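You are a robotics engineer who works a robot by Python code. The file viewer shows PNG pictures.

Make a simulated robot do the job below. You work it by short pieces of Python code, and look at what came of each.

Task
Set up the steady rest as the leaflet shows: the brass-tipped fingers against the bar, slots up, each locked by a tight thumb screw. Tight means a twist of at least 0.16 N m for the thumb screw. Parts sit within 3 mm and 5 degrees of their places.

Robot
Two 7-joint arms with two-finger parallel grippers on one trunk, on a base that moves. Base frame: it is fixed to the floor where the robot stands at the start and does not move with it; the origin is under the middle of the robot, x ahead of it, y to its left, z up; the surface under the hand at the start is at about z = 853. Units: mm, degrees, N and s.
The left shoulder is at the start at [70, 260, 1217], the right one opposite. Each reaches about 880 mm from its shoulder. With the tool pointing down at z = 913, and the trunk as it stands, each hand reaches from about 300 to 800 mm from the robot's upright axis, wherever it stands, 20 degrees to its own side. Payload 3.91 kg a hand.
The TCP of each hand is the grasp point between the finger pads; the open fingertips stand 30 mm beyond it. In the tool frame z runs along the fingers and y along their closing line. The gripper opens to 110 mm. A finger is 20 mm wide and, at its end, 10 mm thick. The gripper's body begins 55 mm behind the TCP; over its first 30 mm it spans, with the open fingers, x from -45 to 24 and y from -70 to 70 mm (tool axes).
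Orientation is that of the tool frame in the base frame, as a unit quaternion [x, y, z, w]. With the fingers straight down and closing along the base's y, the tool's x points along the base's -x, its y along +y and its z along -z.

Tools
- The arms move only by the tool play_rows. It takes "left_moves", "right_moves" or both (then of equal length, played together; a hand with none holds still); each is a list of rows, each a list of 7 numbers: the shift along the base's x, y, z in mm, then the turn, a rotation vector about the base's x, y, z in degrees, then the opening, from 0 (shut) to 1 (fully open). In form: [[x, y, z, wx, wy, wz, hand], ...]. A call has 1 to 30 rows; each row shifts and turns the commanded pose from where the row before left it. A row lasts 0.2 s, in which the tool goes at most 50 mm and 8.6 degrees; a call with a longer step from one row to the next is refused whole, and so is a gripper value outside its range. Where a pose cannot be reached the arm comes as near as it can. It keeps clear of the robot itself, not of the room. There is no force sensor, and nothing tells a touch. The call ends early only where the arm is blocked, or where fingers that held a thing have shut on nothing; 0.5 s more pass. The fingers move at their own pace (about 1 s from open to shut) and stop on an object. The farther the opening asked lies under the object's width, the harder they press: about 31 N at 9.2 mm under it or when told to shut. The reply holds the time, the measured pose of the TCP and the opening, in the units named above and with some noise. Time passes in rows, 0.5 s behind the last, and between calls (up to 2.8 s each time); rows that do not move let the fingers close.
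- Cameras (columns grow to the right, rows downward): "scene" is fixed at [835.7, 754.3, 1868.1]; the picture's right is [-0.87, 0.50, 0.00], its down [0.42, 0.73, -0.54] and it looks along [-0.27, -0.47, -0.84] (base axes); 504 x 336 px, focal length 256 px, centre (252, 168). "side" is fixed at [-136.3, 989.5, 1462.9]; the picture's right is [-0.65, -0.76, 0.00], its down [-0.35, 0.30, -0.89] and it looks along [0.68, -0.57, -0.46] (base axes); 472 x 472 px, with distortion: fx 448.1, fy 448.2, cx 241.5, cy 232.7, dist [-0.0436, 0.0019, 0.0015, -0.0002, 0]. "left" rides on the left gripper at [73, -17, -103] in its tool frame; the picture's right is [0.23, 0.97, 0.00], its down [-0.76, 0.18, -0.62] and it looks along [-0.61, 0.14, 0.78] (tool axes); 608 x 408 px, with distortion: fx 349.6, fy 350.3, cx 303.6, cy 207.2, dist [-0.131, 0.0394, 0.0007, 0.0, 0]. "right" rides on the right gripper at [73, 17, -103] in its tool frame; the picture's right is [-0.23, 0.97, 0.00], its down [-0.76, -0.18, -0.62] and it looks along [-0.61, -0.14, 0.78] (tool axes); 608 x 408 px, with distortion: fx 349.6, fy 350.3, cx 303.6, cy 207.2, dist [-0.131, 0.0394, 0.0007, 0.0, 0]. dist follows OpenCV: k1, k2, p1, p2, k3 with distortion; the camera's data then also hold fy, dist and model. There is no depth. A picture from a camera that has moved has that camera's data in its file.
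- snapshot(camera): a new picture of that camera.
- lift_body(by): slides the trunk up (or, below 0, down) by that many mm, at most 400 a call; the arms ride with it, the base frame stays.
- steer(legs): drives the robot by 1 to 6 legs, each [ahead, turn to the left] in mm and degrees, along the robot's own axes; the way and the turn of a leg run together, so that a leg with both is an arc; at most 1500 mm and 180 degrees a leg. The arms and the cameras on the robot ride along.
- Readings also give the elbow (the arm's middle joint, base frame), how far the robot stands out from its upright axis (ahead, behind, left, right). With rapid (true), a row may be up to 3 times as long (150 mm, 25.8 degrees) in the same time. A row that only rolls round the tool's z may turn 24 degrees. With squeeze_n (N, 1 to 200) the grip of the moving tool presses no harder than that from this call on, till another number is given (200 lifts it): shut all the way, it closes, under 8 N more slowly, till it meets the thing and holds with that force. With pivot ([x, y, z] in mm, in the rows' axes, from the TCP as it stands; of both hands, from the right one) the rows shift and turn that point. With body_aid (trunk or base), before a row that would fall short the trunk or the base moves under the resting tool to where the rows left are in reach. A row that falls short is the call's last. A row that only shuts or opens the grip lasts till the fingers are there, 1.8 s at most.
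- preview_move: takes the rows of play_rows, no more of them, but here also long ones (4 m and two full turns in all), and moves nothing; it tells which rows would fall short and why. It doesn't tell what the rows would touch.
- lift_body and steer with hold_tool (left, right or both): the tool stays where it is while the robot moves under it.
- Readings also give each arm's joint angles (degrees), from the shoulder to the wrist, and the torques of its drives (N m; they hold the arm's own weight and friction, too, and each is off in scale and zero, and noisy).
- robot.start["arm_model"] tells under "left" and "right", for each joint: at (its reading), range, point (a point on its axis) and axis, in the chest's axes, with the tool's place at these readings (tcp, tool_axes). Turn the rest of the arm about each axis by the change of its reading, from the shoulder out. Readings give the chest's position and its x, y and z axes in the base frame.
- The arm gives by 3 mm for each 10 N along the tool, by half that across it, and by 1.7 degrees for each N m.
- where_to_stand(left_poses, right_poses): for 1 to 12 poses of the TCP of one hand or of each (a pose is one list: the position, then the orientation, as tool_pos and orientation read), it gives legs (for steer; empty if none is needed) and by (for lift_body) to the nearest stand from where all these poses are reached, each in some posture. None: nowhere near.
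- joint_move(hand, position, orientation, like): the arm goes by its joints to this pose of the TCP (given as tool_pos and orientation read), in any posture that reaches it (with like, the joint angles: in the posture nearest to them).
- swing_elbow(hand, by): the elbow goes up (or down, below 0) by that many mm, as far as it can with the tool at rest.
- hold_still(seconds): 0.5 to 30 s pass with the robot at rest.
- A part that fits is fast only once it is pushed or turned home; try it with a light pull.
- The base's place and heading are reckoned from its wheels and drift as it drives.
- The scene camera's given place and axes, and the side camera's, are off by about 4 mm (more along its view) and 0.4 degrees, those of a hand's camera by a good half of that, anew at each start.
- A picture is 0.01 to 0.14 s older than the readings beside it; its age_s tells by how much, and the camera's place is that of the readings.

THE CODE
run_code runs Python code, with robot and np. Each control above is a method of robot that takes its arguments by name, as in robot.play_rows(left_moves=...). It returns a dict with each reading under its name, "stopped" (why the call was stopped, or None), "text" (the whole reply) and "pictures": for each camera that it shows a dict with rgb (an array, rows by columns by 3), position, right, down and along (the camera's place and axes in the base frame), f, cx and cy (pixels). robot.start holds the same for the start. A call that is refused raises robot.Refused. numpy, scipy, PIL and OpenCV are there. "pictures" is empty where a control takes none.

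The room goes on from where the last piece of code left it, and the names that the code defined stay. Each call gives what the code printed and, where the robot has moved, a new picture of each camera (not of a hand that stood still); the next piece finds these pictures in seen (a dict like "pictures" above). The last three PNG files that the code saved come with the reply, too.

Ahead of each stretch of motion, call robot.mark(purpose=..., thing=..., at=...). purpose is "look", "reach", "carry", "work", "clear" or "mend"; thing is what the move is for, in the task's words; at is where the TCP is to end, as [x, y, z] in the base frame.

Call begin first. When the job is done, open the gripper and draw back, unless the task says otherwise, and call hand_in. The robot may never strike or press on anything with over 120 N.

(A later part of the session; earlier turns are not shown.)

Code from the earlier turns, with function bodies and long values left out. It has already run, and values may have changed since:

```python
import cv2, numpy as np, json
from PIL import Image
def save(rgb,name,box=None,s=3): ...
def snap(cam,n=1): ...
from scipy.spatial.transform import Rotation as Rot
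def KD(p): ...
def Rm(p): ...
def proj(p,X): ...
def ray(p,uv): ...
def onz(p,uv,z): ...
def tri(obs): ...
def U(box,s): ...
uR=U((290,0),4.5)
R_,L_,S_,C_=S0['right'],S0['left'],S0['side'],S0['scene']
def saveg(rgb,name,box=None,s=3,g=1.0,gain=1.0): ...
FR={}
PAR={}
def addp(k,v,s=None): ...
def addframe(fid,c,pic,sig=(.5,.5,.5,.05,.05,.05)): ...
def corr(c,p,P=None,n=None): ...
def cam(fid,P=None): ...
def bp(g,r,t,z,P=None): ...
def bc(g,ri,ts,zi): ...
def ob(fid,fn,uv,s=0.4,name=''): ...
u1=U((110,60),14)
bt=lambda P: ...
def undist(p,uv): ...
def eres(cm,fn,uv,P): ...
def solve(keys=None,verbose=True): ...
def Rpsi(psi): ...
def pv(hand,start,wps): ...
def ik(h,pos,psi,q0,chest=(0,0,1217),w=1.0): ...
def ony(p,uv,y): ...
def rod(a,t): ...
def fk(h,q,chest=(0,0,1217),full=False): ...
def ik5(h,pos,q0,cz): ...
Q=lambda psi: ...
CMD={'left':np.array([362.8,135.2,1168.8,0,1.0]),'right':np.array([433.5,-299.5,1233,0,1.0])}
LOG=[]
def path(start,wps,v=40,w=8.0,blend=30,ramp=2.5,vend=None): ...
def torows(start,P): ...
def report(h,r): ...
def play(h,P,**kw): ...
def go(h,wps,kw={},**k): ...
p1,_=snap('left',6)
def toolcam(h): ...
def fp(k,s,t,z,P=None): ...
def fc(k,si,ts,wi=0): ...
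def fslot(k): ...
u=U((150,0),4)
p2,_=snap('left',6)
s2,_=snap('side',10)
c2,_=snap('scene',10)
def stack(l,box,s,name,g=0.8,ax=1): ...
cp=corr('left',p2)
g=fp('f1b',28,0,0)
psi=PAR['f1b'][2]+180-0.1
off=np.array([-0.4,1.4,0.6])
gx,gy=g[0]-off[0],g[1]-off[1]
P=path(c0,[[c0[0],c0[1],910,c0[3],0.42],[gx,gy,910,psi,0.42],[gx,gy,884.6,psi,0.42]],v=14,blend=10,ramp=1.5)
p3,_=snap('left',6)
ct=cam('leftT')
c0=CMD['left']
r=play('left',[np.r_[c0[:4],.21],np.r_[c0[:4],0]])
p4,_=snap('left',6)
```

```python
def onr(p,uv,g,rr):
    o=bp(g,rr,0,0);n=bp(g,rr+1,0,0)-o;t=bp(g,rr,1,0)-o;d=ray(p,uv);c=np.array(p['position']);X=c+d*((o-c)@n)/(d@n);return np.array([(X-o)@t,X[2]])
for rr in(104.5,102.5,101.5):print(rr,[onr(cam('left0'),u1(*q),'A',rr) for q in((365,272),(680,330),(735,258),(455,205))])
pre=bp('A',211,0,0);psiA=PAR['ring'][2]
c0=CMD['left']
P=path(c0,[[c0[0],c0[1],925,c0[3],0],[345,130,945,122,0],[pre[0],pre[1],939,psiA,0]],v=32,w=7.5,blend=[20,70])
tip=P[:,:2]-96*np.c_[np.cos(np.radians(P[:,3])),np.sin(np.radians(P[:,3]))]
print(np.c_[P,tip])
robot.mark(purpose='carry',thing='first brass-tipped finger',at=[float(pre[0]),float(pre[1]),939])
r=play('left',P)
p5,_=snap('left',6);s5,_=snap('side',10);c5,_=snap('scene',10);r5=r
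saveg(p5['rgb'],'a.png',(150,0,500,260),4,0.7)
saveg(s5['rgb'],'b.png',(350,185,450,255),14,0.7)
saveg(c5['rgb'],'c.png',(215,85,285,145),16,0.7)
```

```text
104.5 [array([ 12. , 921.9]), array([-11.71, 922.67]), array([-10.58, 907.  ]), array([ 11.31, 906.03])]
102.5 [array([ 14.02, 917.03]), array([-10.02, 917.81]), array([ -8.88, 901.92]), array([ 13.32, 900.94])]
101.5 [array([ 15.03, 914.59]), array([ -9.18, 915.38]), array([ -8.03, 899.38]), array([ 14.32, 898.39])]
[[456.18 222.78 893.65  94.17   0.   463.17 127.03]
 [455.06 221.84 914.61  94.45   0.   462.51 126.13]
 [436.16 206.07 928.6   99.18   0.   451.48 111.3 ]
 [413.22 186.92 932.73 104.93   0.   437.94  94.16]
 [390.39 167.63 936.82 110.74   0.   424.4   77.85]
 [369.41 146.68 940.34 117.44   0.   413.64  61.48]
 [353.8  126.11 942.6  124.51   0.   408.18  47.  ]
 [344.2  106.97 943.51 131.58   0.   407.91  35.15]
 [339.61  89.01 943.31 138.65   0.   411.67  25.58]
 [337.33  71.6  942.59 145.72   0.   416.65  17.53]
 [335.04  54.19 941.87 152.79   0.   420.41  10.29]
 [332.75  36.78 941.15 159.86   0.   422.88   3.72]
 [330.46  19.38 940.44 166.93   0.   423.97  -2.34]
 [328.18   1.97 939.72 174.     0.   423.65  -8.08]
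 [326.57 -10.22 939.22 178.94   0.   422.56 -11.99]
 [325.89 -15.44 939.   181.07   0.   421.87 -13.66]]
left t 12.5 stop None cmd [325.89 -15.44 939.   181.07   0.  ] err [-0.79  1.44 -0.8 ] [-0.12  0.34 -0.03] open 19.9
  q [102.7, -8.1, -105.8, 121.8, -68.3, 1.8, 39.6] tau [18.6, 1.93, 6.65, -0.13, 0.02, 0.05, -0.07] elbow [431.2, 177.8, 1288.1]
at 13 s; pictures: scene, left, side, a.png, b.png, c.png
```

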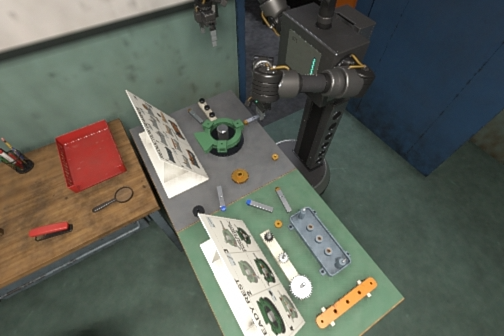

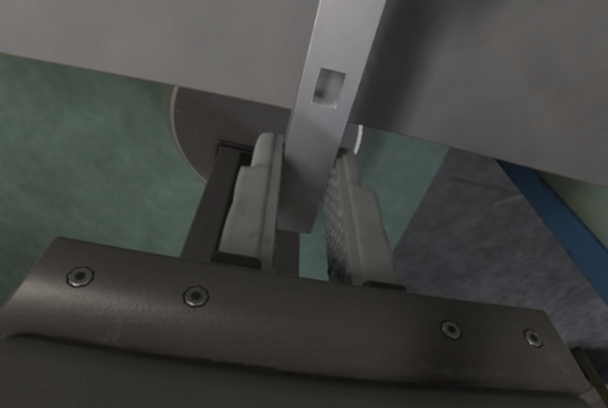

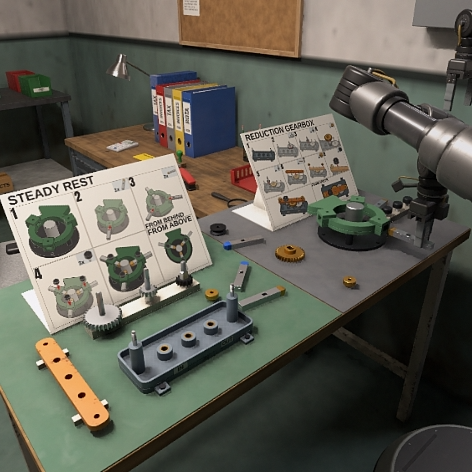

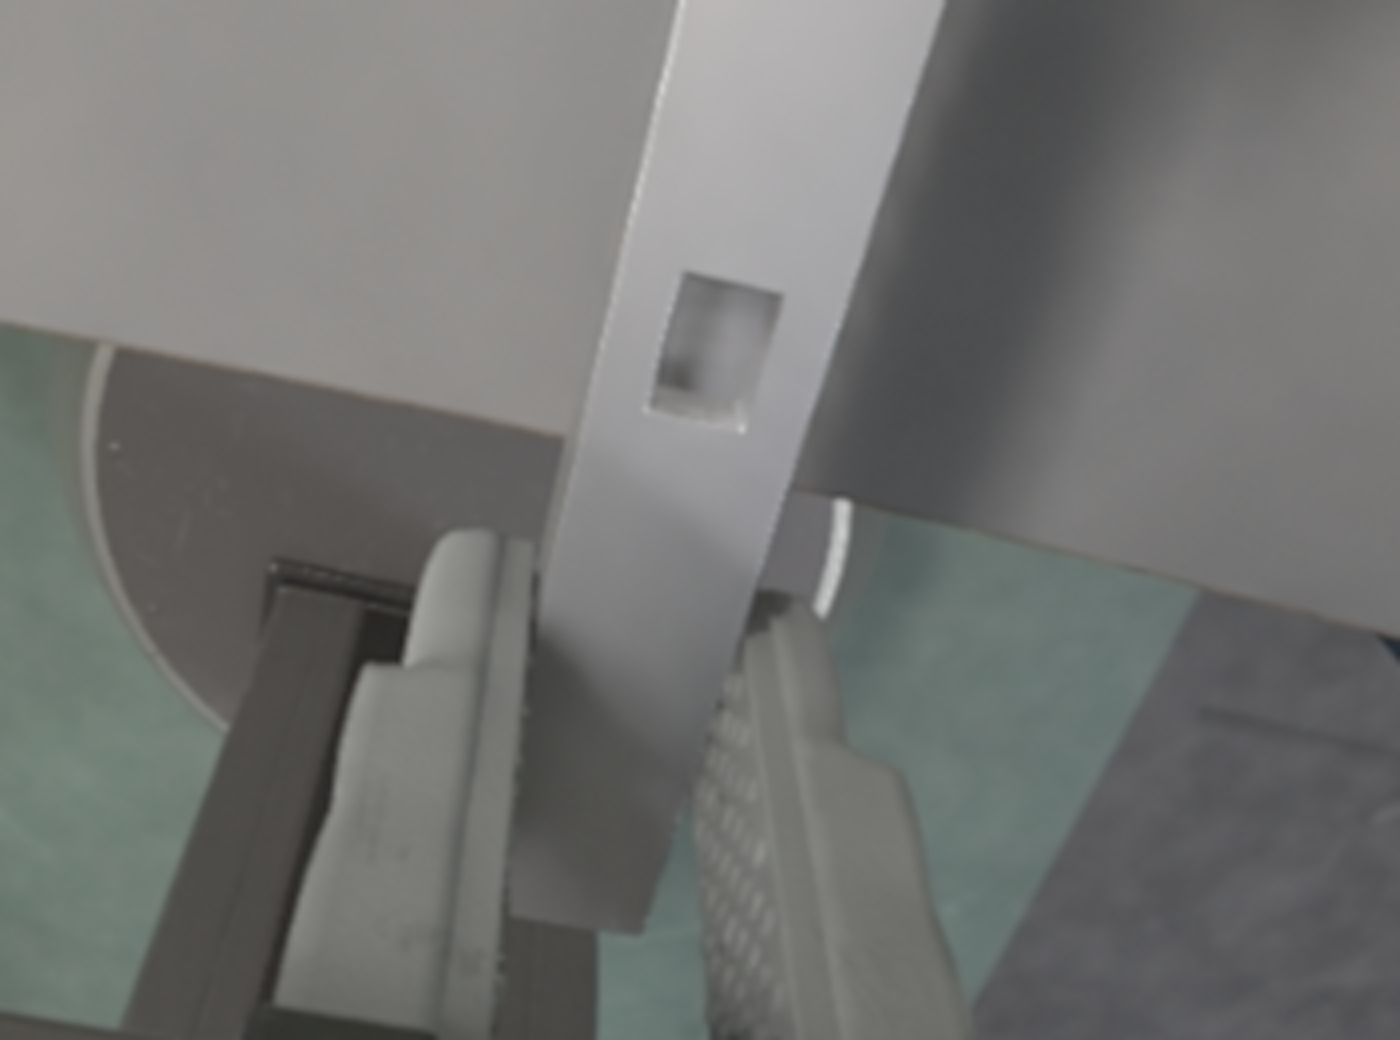

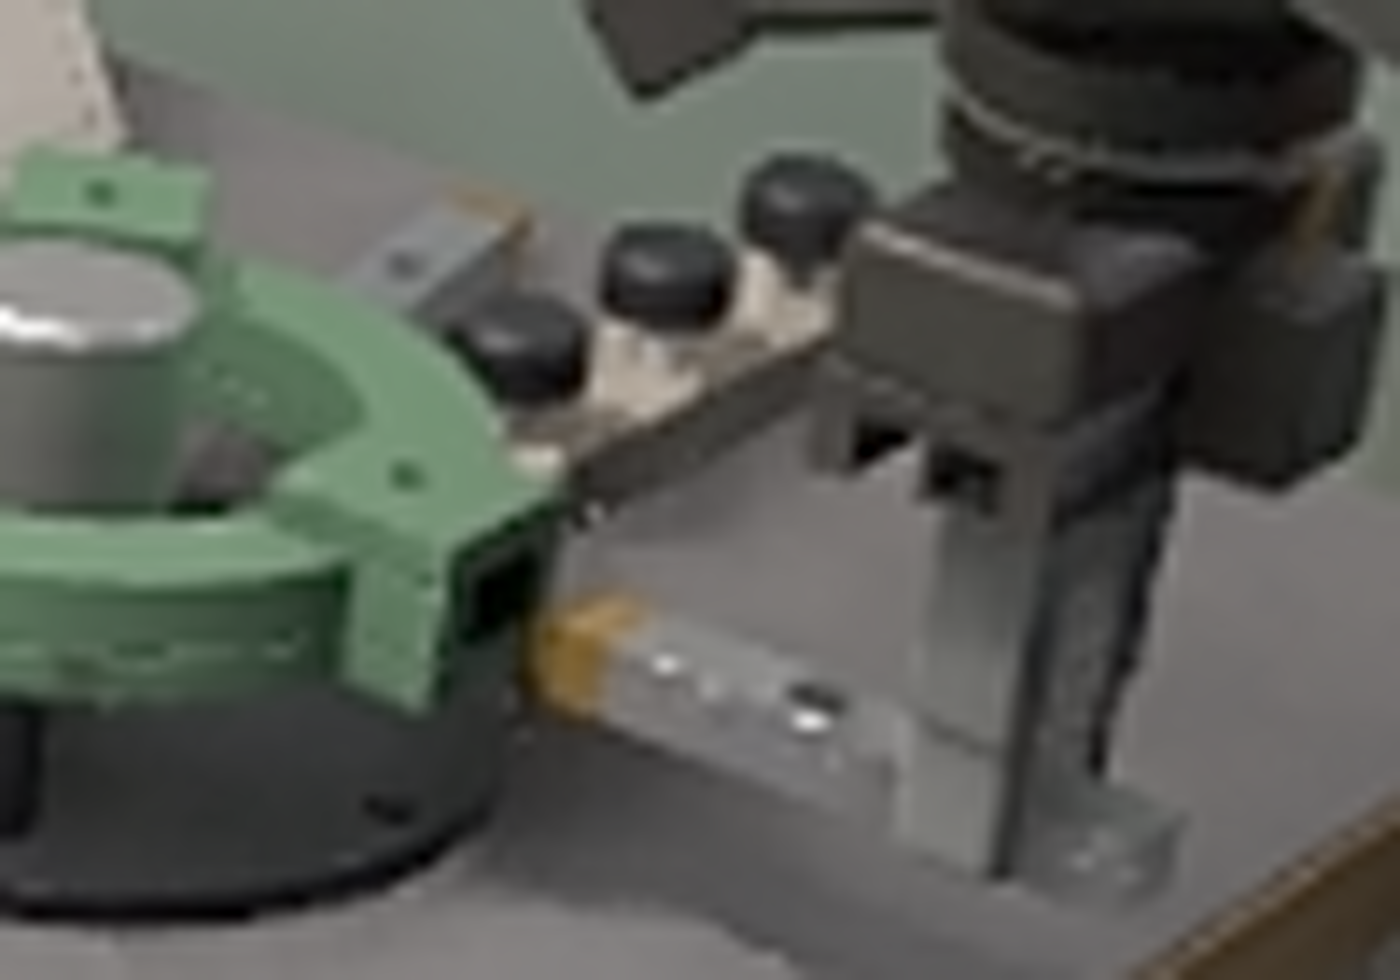

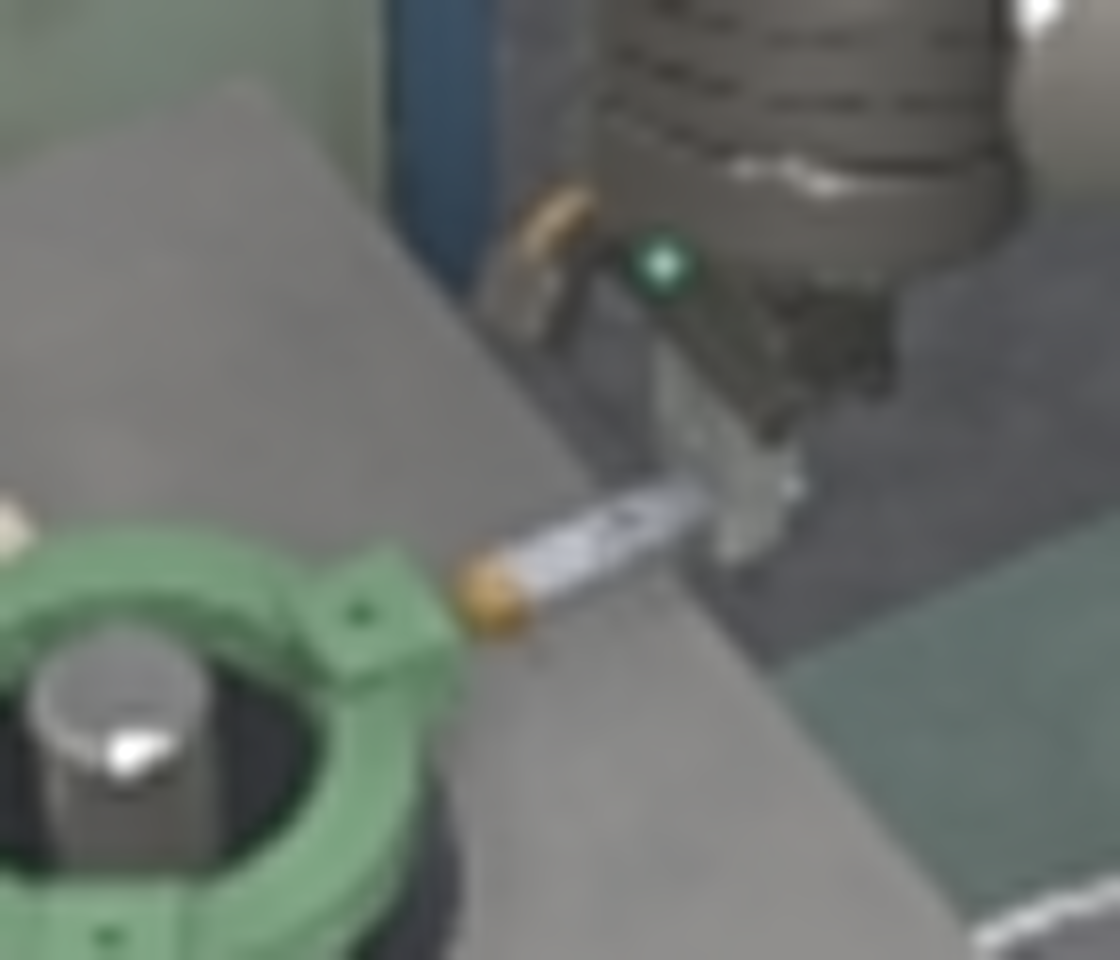

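```python
def overlay(cm,rgb,lines,name,box,s,g=0.7,ret=False):
    a=(np.clip(np.asarray(rgb,float)/255,0,1)**g*255)[box[1]:box[3],box[0]:box[2]]
    im=np.clip(cv2.resize(a.astype(np.float32),None,fx=s,fy=s,interpolation=cv2.INTER_CUBIC),0,255).astype(np.uint8).copy()
    for L,col in lines:
        L=np.array(L,float);D=np.vstack([np.linspace(p,q,6) for p,q in zip(L[:-1],L[1:])])
        uv=(proj(cm,D)+.5-np.array(box[:2]))*s-.5
        cv2.polylines(im,[np.round(uv*16).astype(np.int32)],False,col,1,cv2.LINE_AA,4)
    if ret:return im
    Image.fromarray(im).save(name)
def bosslines(g):
    rh,ro,ri,hw,top,bot=PAR['boss'];zc=(top+bot)/2
    return [([bp(g,ro,hw,top),bp(g,ri,hw,top),bp(g,ri,-hw,top),bp(g,ro,-hw,top),bp(g,ro,hw,top),bp(g,ro,hw,bot),bp(g,ro,-hw,bot),bp(g,ro,-hw,top)],(255,255,0)),
            ([bp(g,ro,t,zc+z) for t,z in((11,8),(-11,8),(-11,-8),(11,-8),(11,8))],(255,0,0)),
            ([bp(g,rh+4*np.cos(t),4*np.sin(t),top) for t in np.linspace(0,6.284,17)],(255,0,0))]
def heldlines(T,R,x0=-30.3,zt=17.4):
    f=lambda s,t,z:T+R.apply([x0+s,t,zt+z])
    L=[([f(0,10,0),f(117,10,0),f(117,-10,0),f(0,-10,0),f(0,10,0)],(0,255,255)),([f(107,10,14),f(107,10,0),f(107,-10,0),f(107,-10,14)],(0,255,255))]
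    for t in(-10,10):L.append(([f(0,t,0),f(0,t,14),f(117,t,14),f(117,t,0)],(0,255,255)))
    return L
T=np.array(r5['left_tool_pos']);Rq=Rot.from_quat(r5['left_orientation'])
Ls=bosslines('A')+heldlines(T,Rq)
overlay(cam('side0'),s5['rgb'],Ls,'a.png',(365,205,445,255),18)
overlay(cam('scene0'),c5['rgb'],Ls,'b.png',(225,105,275,135),24)
for h,c,rr in LOG:
    T,R=fk(h,rr[h+'_joint angles']);print(T-c[:3],np.array(rr[h+'_tool_pos'])-c[:3],np.degrees((Rot.from_matrix(R)*Rpsi(c[3]).inv()).as_rotvec()))
for p,rr in((p1,LOG[0][2]),(p2,LOG[1][2]),(p3,LOG[2][2]),(p4,LOG[3][2]),(p5,LOG[4][2]),(L_,robot.start)):
    Rt=Rm(p).T@Rm(FR['leftT'][1]);print(Rt.T@(p['position']-np.array(rr['left_tool_pos'])),np.degrees((Rot.from_matrix(Rt)*Rot.from_quat(rr['left_orientation']).inv()).as_rotvec()))
```

```text
[-1.04  1.17  0.95] [-1.   1.8  0.7] [-0.17 -0.16  0.23]
[0.45 0.69 0.36] [-0.11  1.23  0.5 ] [-0.16 -0.06  0.11]
[-0.5   0.1   0.19] [ 0.62 -0.58  0.1 ] [ 0.14 -0.06 -0.19]
[-0.11  0.72  0.2 ] [ 0.52 -0.88  0.2 ] [ 0.14 -0.16  0.01]
[-0.22  0.69 -0.15] [-0.79  1.44 -0.8 ] [-0.11  0.24  0.07]
[  72.96  -16.27 -104.21] [ 0.06 -0.19 -0.05]
[  73.44  -16.84 -102.14] [-0.03 -0.06  0.02]
[  72.3   -16.68 -102.98] [ 0.1  -0.21 -0.17]
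[  72.27  -16.55 -102.98] [ 0.11 -0.1  -0.16]
[  71.82  -16.06 -102.8 ] [-0.01  0.03 -0.06]
[  73.08  -18.66 -104.6 ] [-0.04 -0.01 -0.1 ]
at 13 s; pictures: a.png, b.png
```

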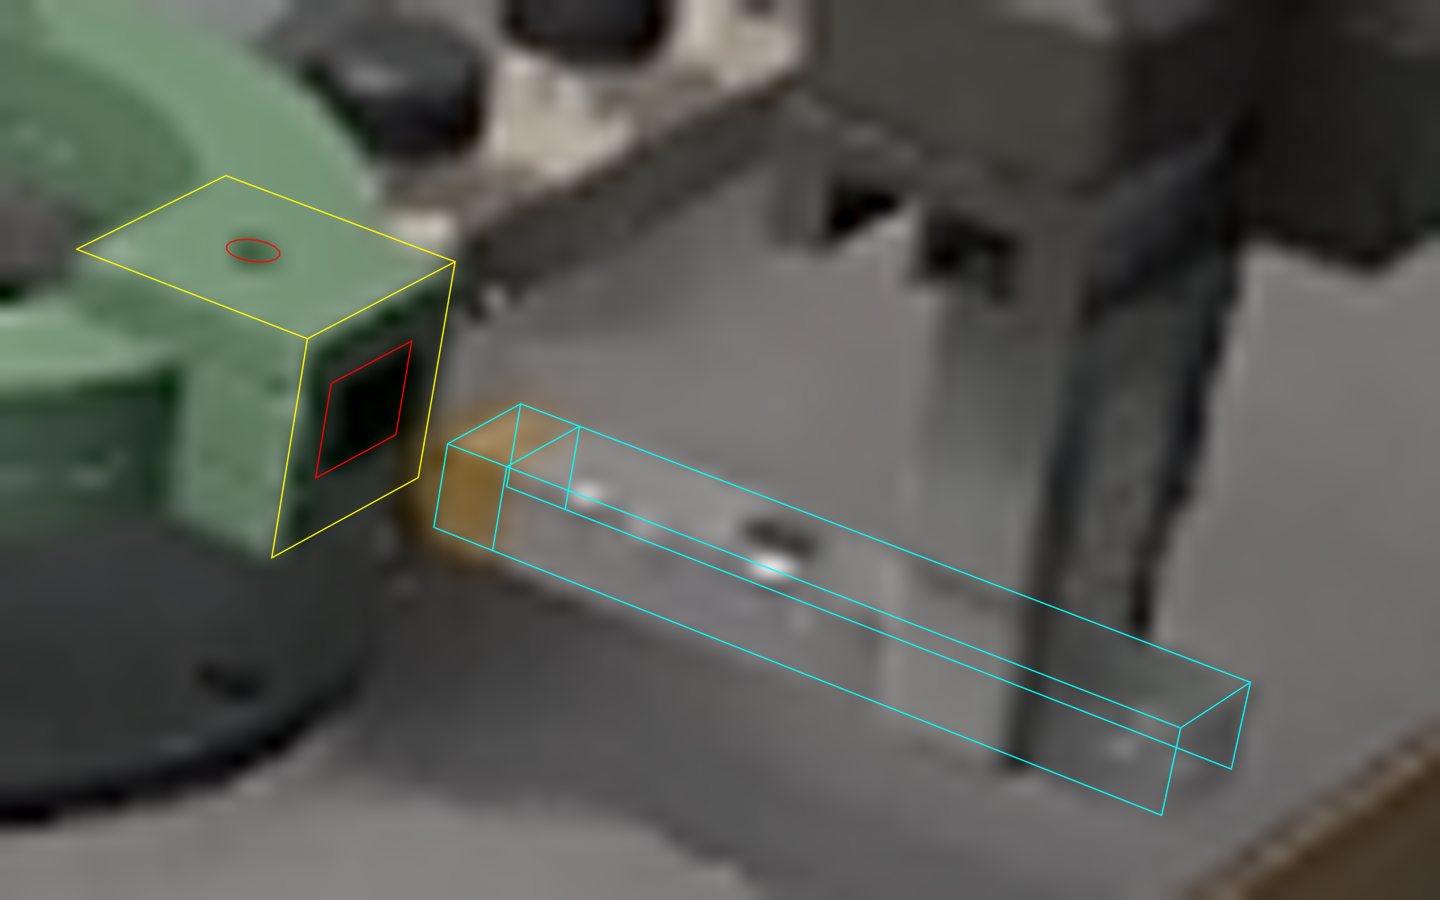

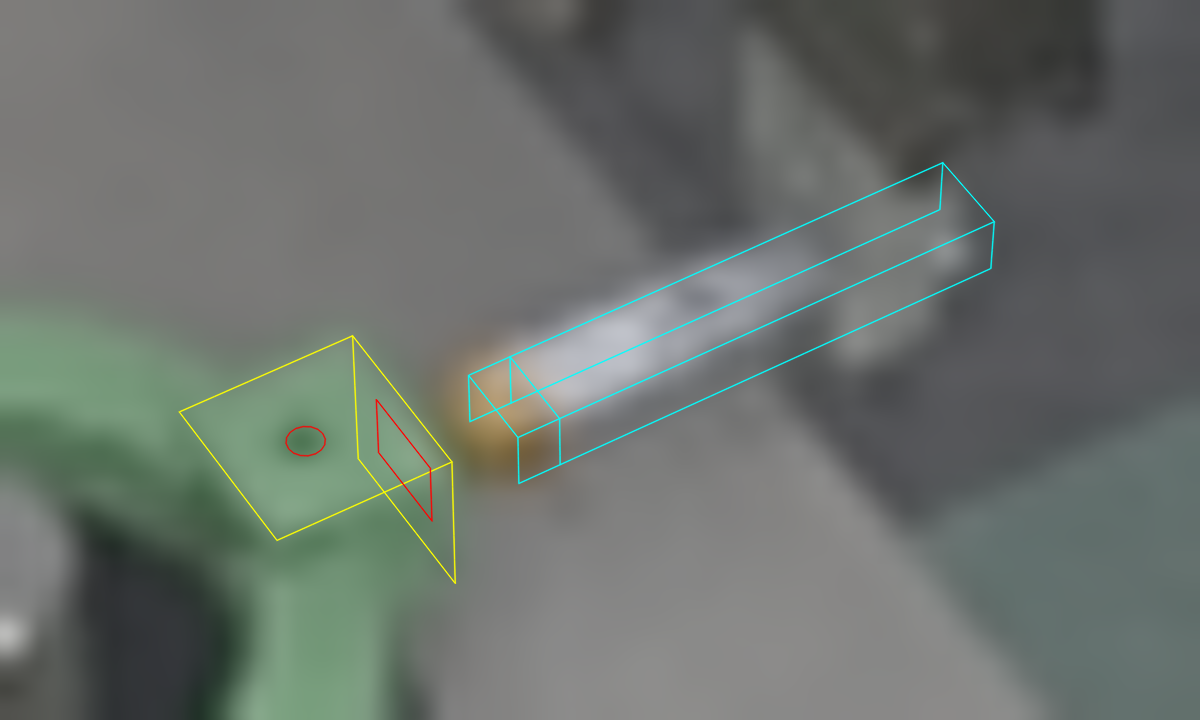

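```python
def gpose(g,rr,z,psi,o=0,off=(0,0,0)):
    p=bp(g,rr,0,0);return [p[0]-off[0],p[1]-off[1],z-off[2],psi,o]
offA=(-0.4,0.8,-0.5)
e=gpose('A',119.7,939,psiA)
robot.mark(purpose='work',thing='first brass-tipped finger',at=[float(x) for x in e[:3]])
r=go('left',[gpose('A',205,939,psiA,0,offA),gpose('A',180,939,psiA,0,offA)],v=8,blend=3,ramp=1.5)
p6,_=snap('left',6);s6,_=snap('side',8)
saveg(p6['rgb'],'a.png',(150,0,500,260),4,0.7)
saveg(s6['rgb'],'b.png',(350,185,450,255),12,0.7)
```

```text
left t 14.0 stop None cmd [357.28 -15.67 939.5  181.07   0.  ] err [-0.58 -0.33  0.2 ] [0.11 0.34 0.31] open 19.9
  q [102.8, -6.3, -106.6, 116.5, -68.3, 3.8, 33.0] tau [19.5, 1.55, 7.55, -2.23, 0.48, -0.36, -0.33] elbow [440.0, 187.7, 1291.1]
at 14 s; pictures: scene, left, side, a.png, b.png
```

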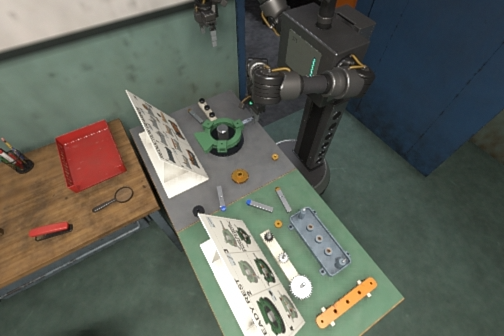

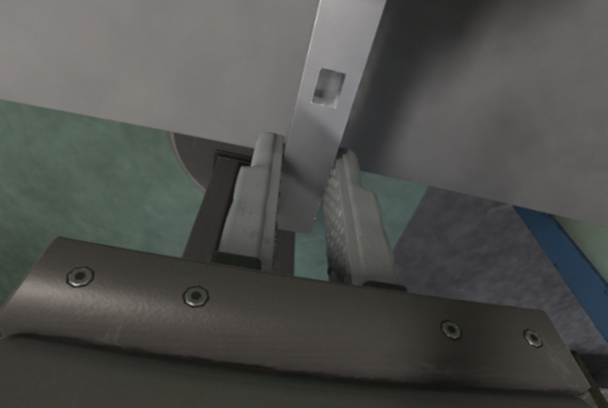

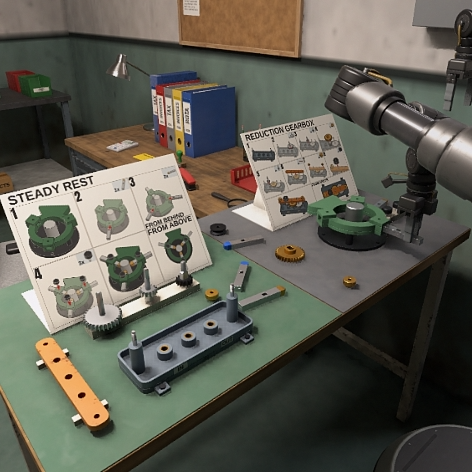

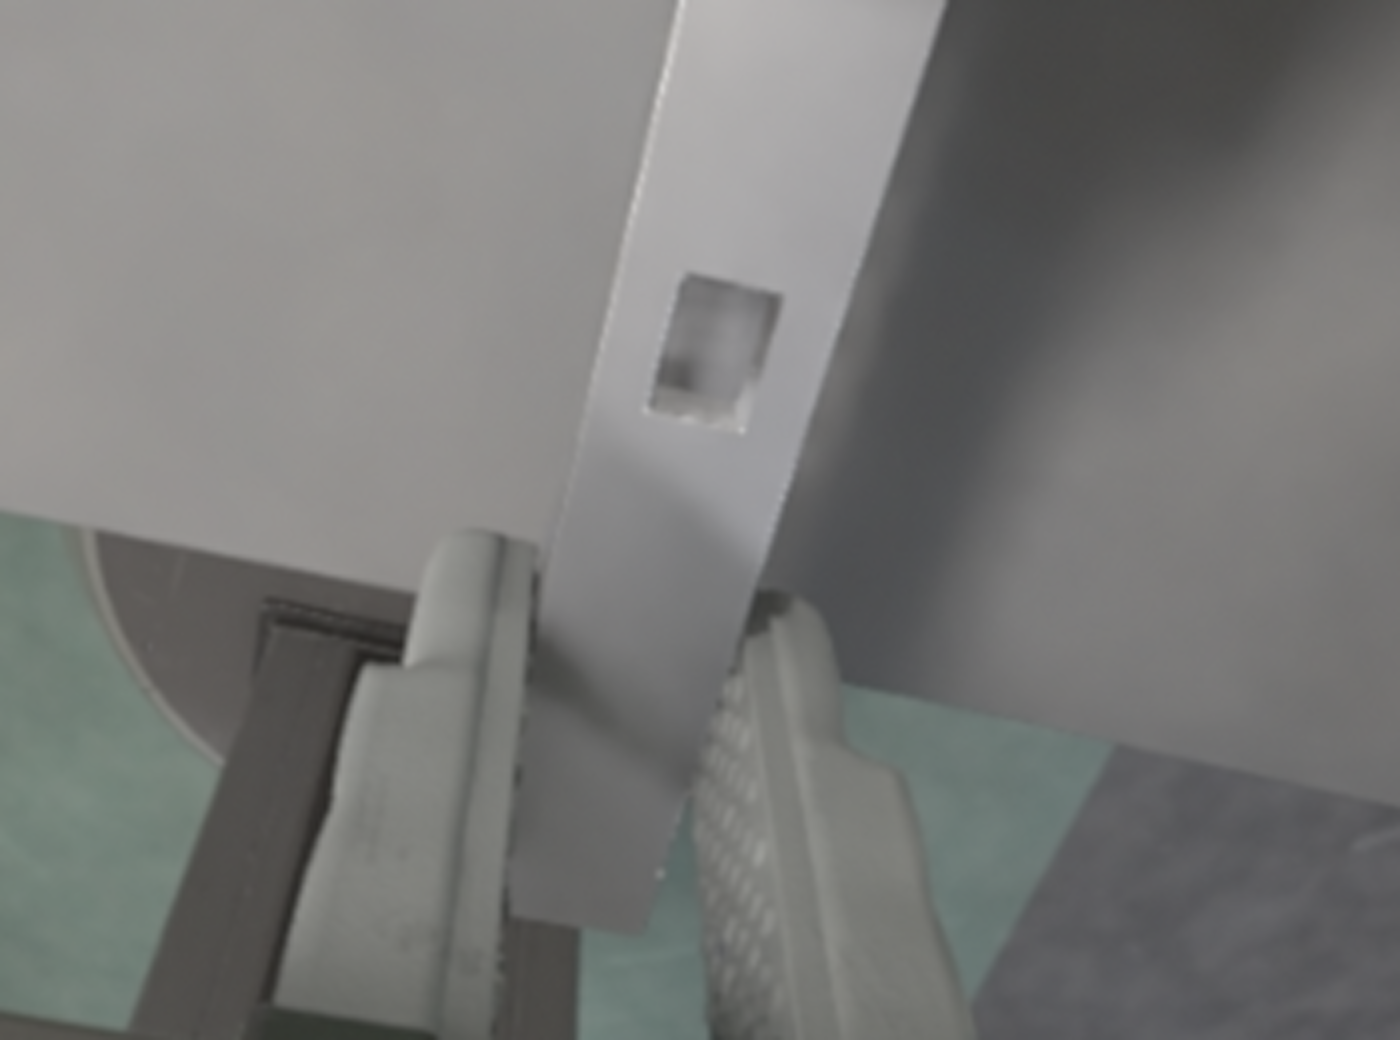

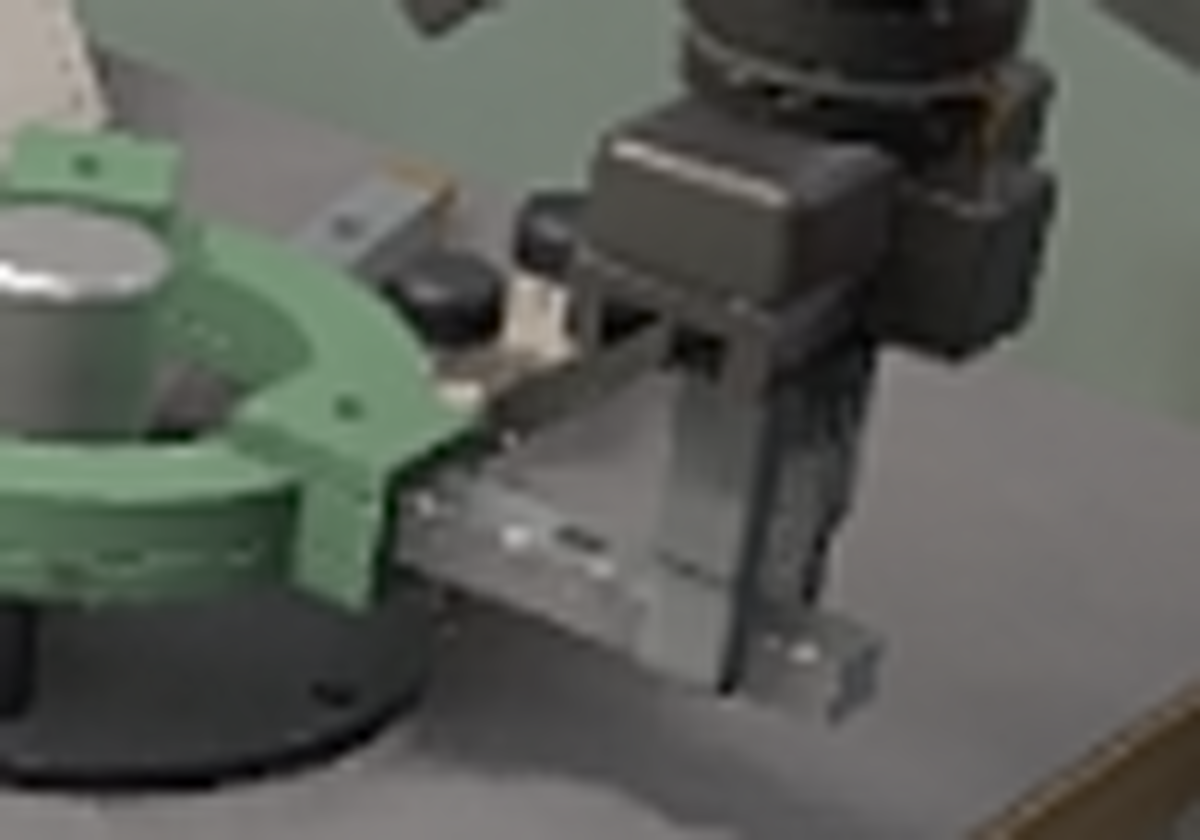

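```python
cr=cam('right0');zb=PAR['zt'][0]+PAR['bar'][1]-1.5
print('bar r',[round(np.linalg.norm(onz(cr,uR(*q),zb)[:2]-PAR['ring'][:2]),1) for q in((1128,355),(1255,235),(1320,295),(1195,422),(1160,275))])
offA=(-0.4,0.1,-0.3)
r=go('left',[gpose('A',172,939,psiA,0,offA),gpose('A',118.9,939,psiA,0,offA)],v=12,blend=3,ramp=2.5)
p7,_=snap('left',6);s7,_=snap('side',8);q7,_=snap('right',8);r7=r
saveg(p7['rgb'],'a.png',(150,0,500,260),4,0.7)
saveg(s7['rgb'],'b.png',(330,185,430,255),12,0.7)
saveg(q7['rgb'],'c.png',(490,0,608,100),10,0.7)
```

```text
bar r [np.float64(24.7), np.float64(24.3), np.float64(26.2), np.float64(25.4), np.float64(26.3)]
left t 16.0 stop None cmd [418.37 -13.83 939.3  181.07   0.  ] err [-2.07  0.33  1.4 ] [-0.    0.23  0.08] open 19.9
  q [102.6, -3.7, -108.7, 105.5, -67.9, 7.4, 19.7] tau [22.21, 2.37, 6.55, -3.14, 0.03, -0.51, -0.14] elbow [437.7, 204.7, 1289.3]
at 16 s; pictures: scene, left, side, a.png, b.png, c.png
```

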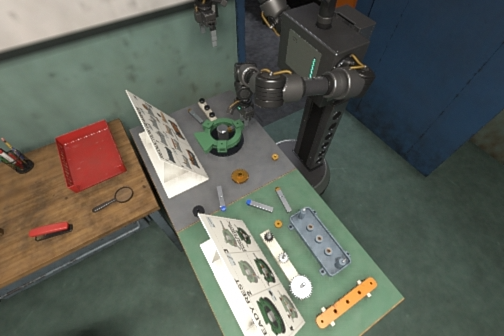

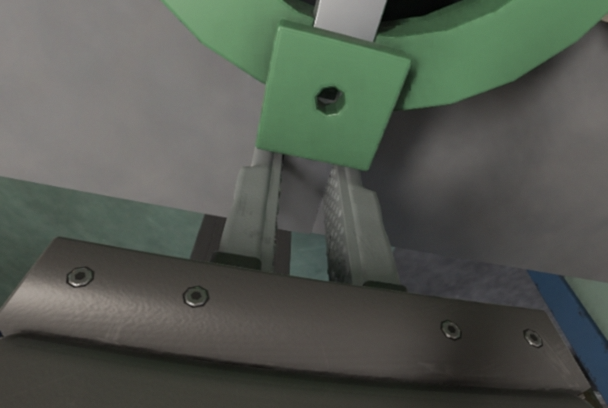

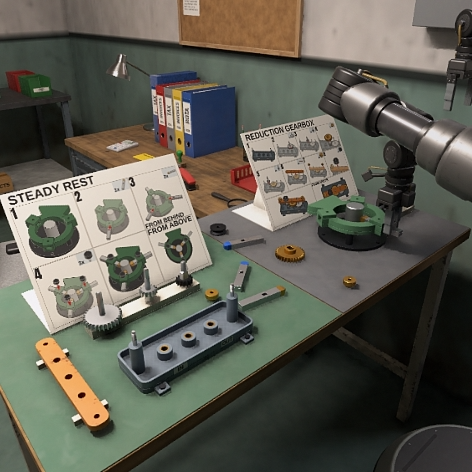

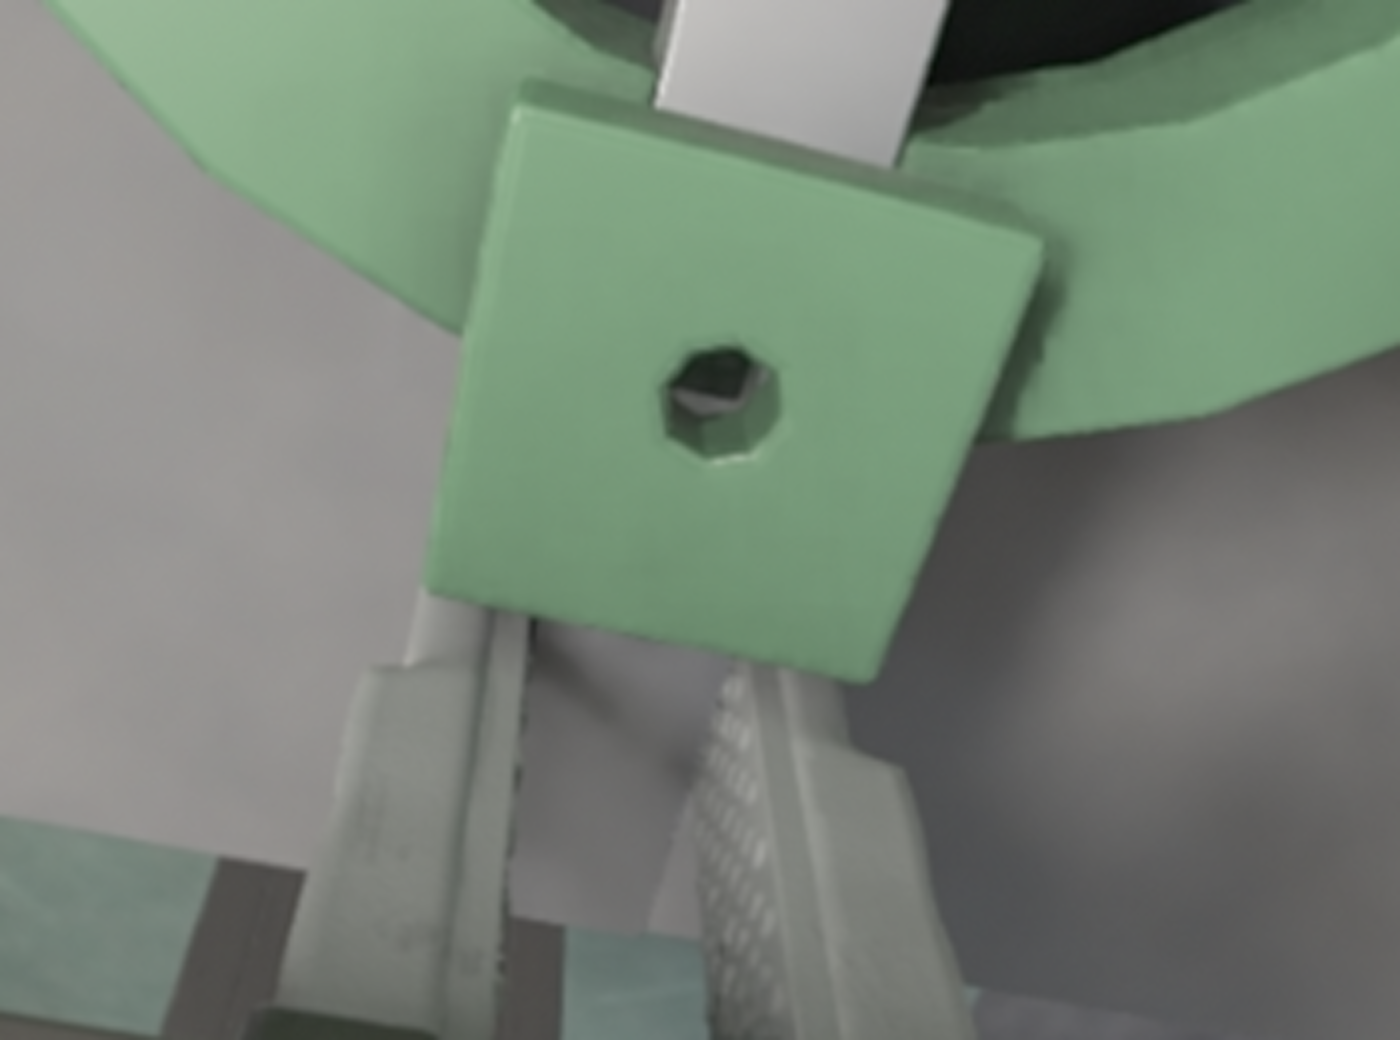

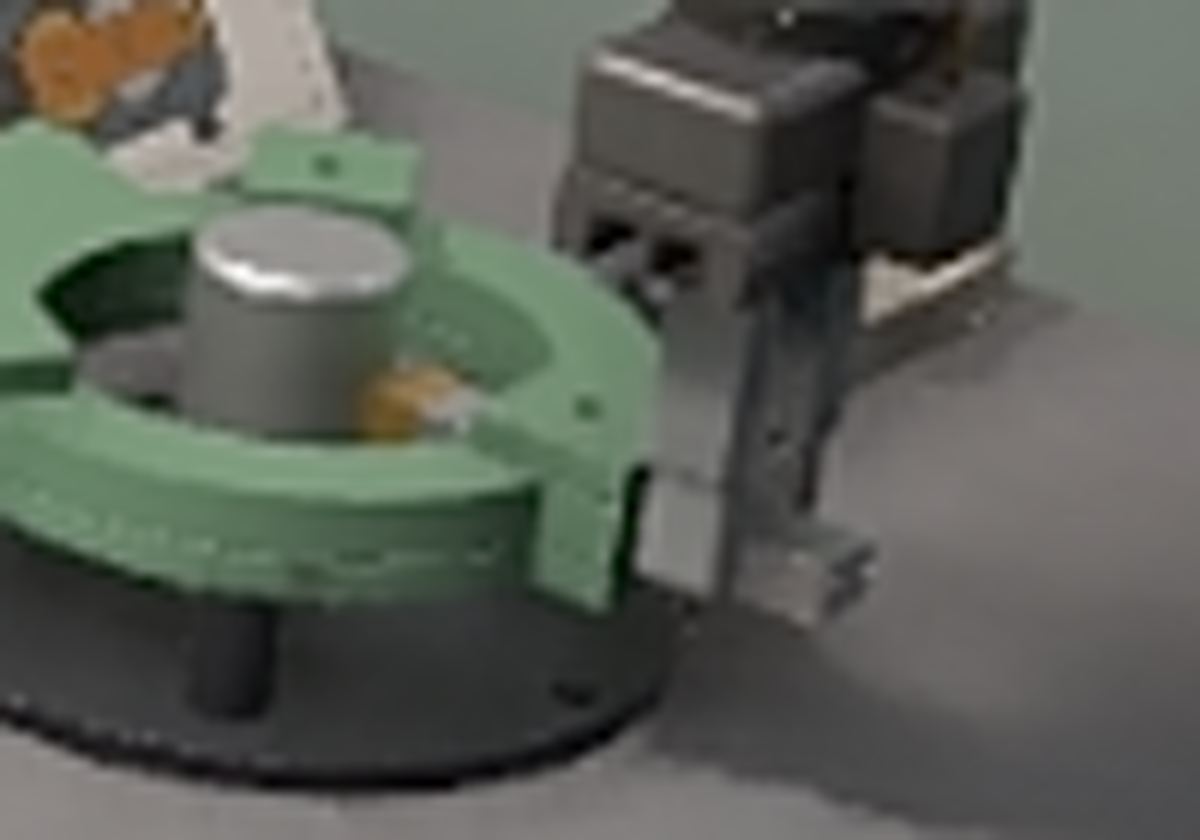

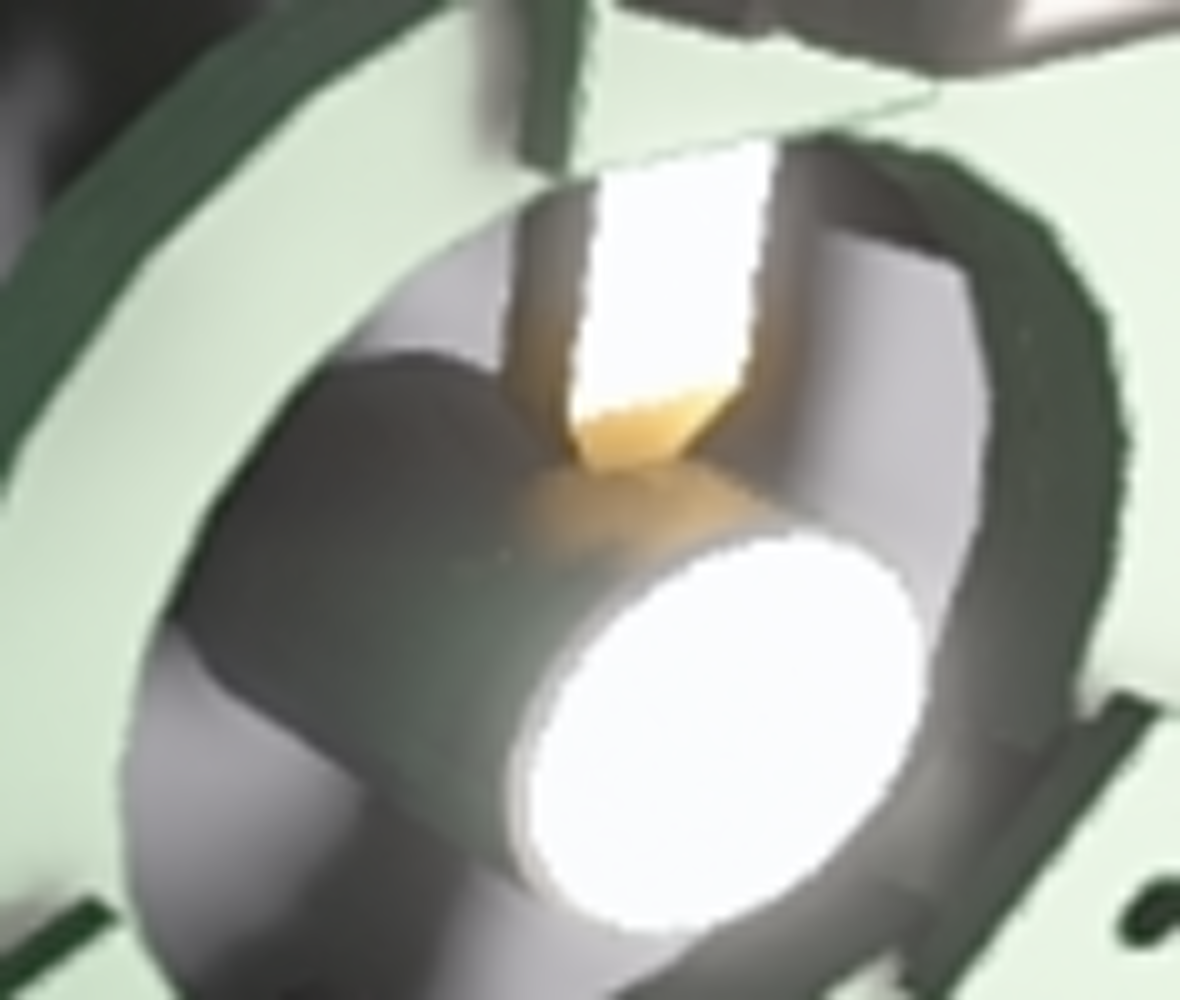

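```python
addframe('left7','left',p7)
for fn,q in((bc('A',0,0,4),(722,403)),(bc('A',2,-1,4),(511,107)),(bc('A',2,1,4),(1046,243)),(bc('A',1,-1,4),(424,592)),(bc('A',1,1,4),(874,686))):ob('left7',fn,u(*q),.5)
solve(verbose=False)
for k in('m_left','m_right','ring','boss','f2','fd','zt','n_left7'):print(k,PAR[k])
ct=cam('leftT')
for z in(6,7,8):print(z,[onz(ct,u(*q),z) for q in((722,403),(511,107),(1046,243),(424,592),(874,686))])
print('slot',[onz(ct,u(*q),17.4) for q in((646,411),(743,431),(686,272),(785,295))])
print(fk('left',r7['left_joint angles'])[0],p7['position'],p6['position'],LOG[-2][1])
overlay(cam('right0'),q7['rgb'],[([bp('A',25*np.cos(t),25*np.sin(t),z) for t in np.linspace(-1.5,1.5,17)],(255,0,0)) for z in(65,PAR['bar'][1]-1)]+[([bp('A',43,10,68.5),bp('A',33,10,68.5),bp('A',33,-10,68.5),bp('A',43,-10,68.5)],(0,255,255))]+bosslines('A'),'a.png',(510,0,600,70),14,1.0)
```

```text
m_left [-0.3  -4.01 -0.85  0.03  0.04  0.04]
m_right [ 0.34 -0.88 -5.17 -0.18  0.02  0.02]
ring [536.85 -11.99 181.1 ]
boss [ 81.97 104.41  63.95  20.32  80.53  43.51]
f2 [475.31 470.33 -97.53]
fd [  9.91  14.77  61.73  74.22   4.45 107.04 117.1  128.  ]
zt [853.1]
n_left7 [-0.73 -0.33  0.17  0.01 -0.02  0.  ]
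6 [array([37.62, -0.29,  6.  ]), array([ 55.76, -20.96,   6.  ]), array([55.92, 20.16,  6.  ]), array([ 15.22, -20.9 ,   6.  ]), array([15.01, 20.52,  6.  ])]
7 [array([37.26, -0.12,  7.  ]), array([ 55.56, -20.99,   7.  ]), array([55.73, 20.52,  7.  ]), array([ 14.65, -20.93,   7.  ]), array([14.44, 20.88,  7.  ])]
8 [array([36.89,  0.04,  8.  ]), array([ 55.37, -21.01,   8.  ]), array([55.54, 20.87,  8.  ]), array([ 14.08, -20.95,   8.  ]), array([13.86, 21.24,  8.  ])]
slot [array([31.21, -4.75, 17.4 ]), array([31.41,  4.15, 17.4 ]), array([43.95, -4.44, 17.4 ]), array([44.05,  4.22, 17.4 ])]
[417.53 -13.69 939.8 ] [ 490.1    2.8 1042.1] [ 428.8    1.6 1042.9] [357.28 -15.67 939.5  181.07   0.  ]
at 16 s; pictures: a.png
```

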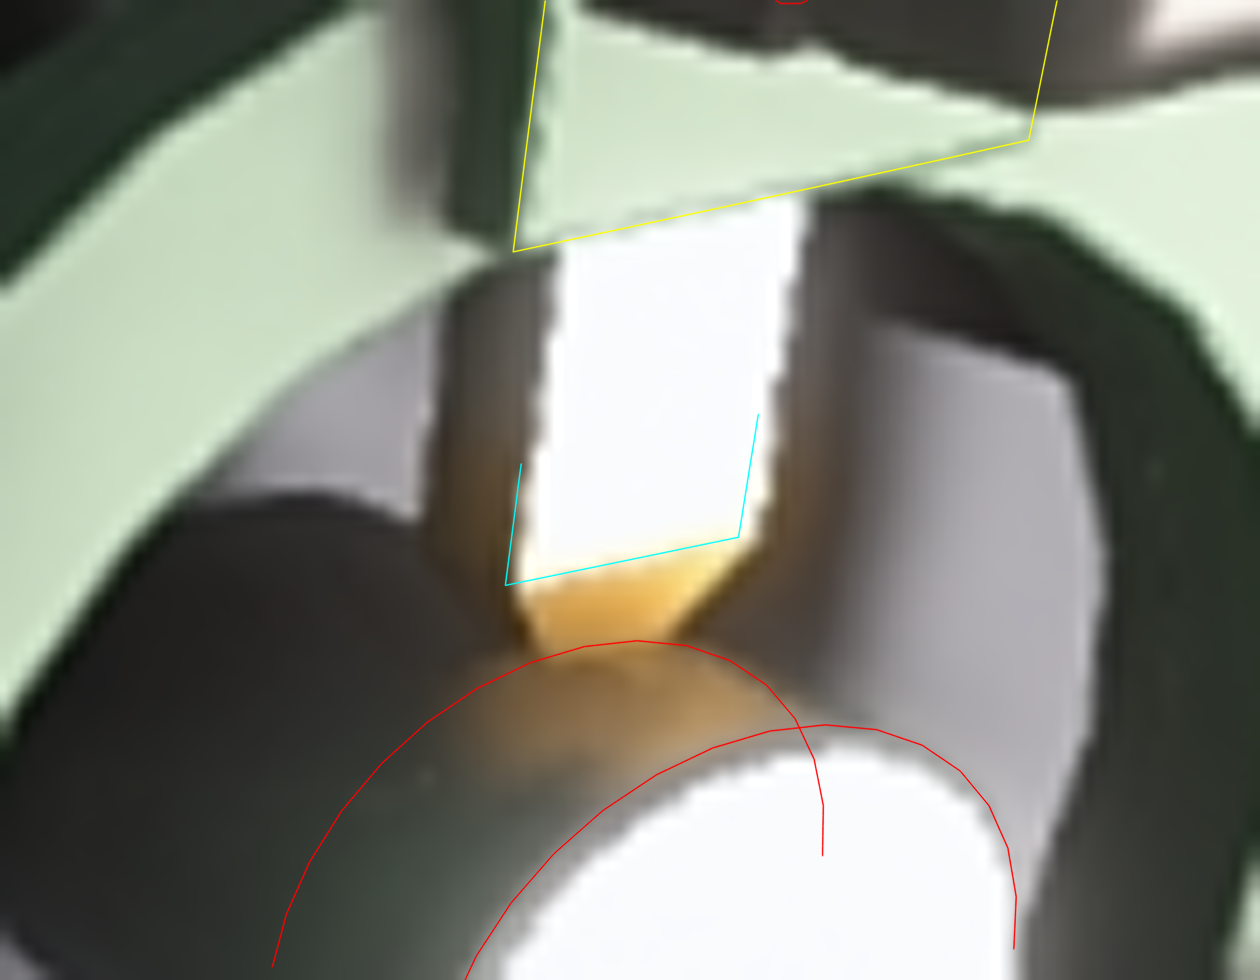

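```python
c0=CMD['left'].copy()
g=fp('f2',29,0,0);psi=PAR['f2'][2]+180
robot.mark(purpose='clear',thing='first brass-tipped finger',at=[float(c0[0]),float(c0[1]),939])
r=play('left',[np.r_[c0[:4],.42]])
q8,_=snap('right',6)
robot.mark(purpose='reach',thing='second brass-tipped finger',at=[float(g[0]),float(g[1]),885])
gx,gy=g[0]+.3,g[1]-.8
P=path(CMD['left'],[[c0[0]-3,c0[1],990,c0[3],.42],[gx,gy,960,psi,.42],[gx,gy,884.7,psi,.42]],v=40,w=8.2,blend=[18,35],ramp=3)
print(P)
r=play('left',P)
p8,_=snap('left',6);q9,_=snap('right',6)
saveg(p8['rgb'],'a.png',(150,0,500,260),4,0.7)
stack([q7['rgb'],q9['rgb']],(510,0,600,70),8,'b.png')
```

```text
left t 16.8 stop None cmd [418.37 -13.83 939.3  181.07   0.42] err [0.03 1.53 1.1 ] [-0.23 -0.12  0.2 ] open 45.7
  q [102.7, -3.5, -108.7, 105.9, -67.7, 6.8, 19.8] tau [21.17, 0.9, 5.71, -0.7, 0.0, 0.06, -0.03] elbow [439.6, 207.2, 1288.4]
[[417.78 -13.83 949.3  181.07   0.42]
 [416.45 -13.83 971.81 181.07   0.42]
 [418.25   9.37 988.47 176.03   0.42]
 [422.66  44.89 986.13 168.33   0.42]
 [427.07  80.4  983.78 160.63   0.42]
 [431.48 115.92 981.44 152.92   0.42]
 [435.89 151.44 979.09 145.22   0.42]
 [440.3  186.95 976.75 137.52   0.42]
 [444.71 222.47 974.41 129.82   0.42]
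 [449.12 257.98 972.06 122.11   0.42]
 [453.52 293.5  969.72 114.41   0.42]
 [457.93 329.02 967.38 106.71   0.42]
 [462.34 364.53 965.03  99.01   0.42]
 [466.75 400.05 962.69  91.3    0.42]
 [470.88 433.33 950.73  84.09   0.42]
 [471.81 440.78 917.26  82.47   0.42]
 [471.81 440.78 894.72  82.47   0.42]
 [471.81 440.78 884.7   82.47   0.42]]
left t 20.9 stop None cmd [471.81 440.78 884.7   82.47   0.42] err [-0.81 -0.98  0.4 ] [-0.09 -0.08  0.07] open 45.7
  q [103.4, 56.6, -125.7, 103.3, -64.5, 1.7, -142.7] tau [18.81, -1.79, 6.15, 0.14, 0.04, 0.1, 0.0] elbow [297.3, 563.8, 1252.9]
at 21 s; pictures: scene, left, side, a.png, b.png
```

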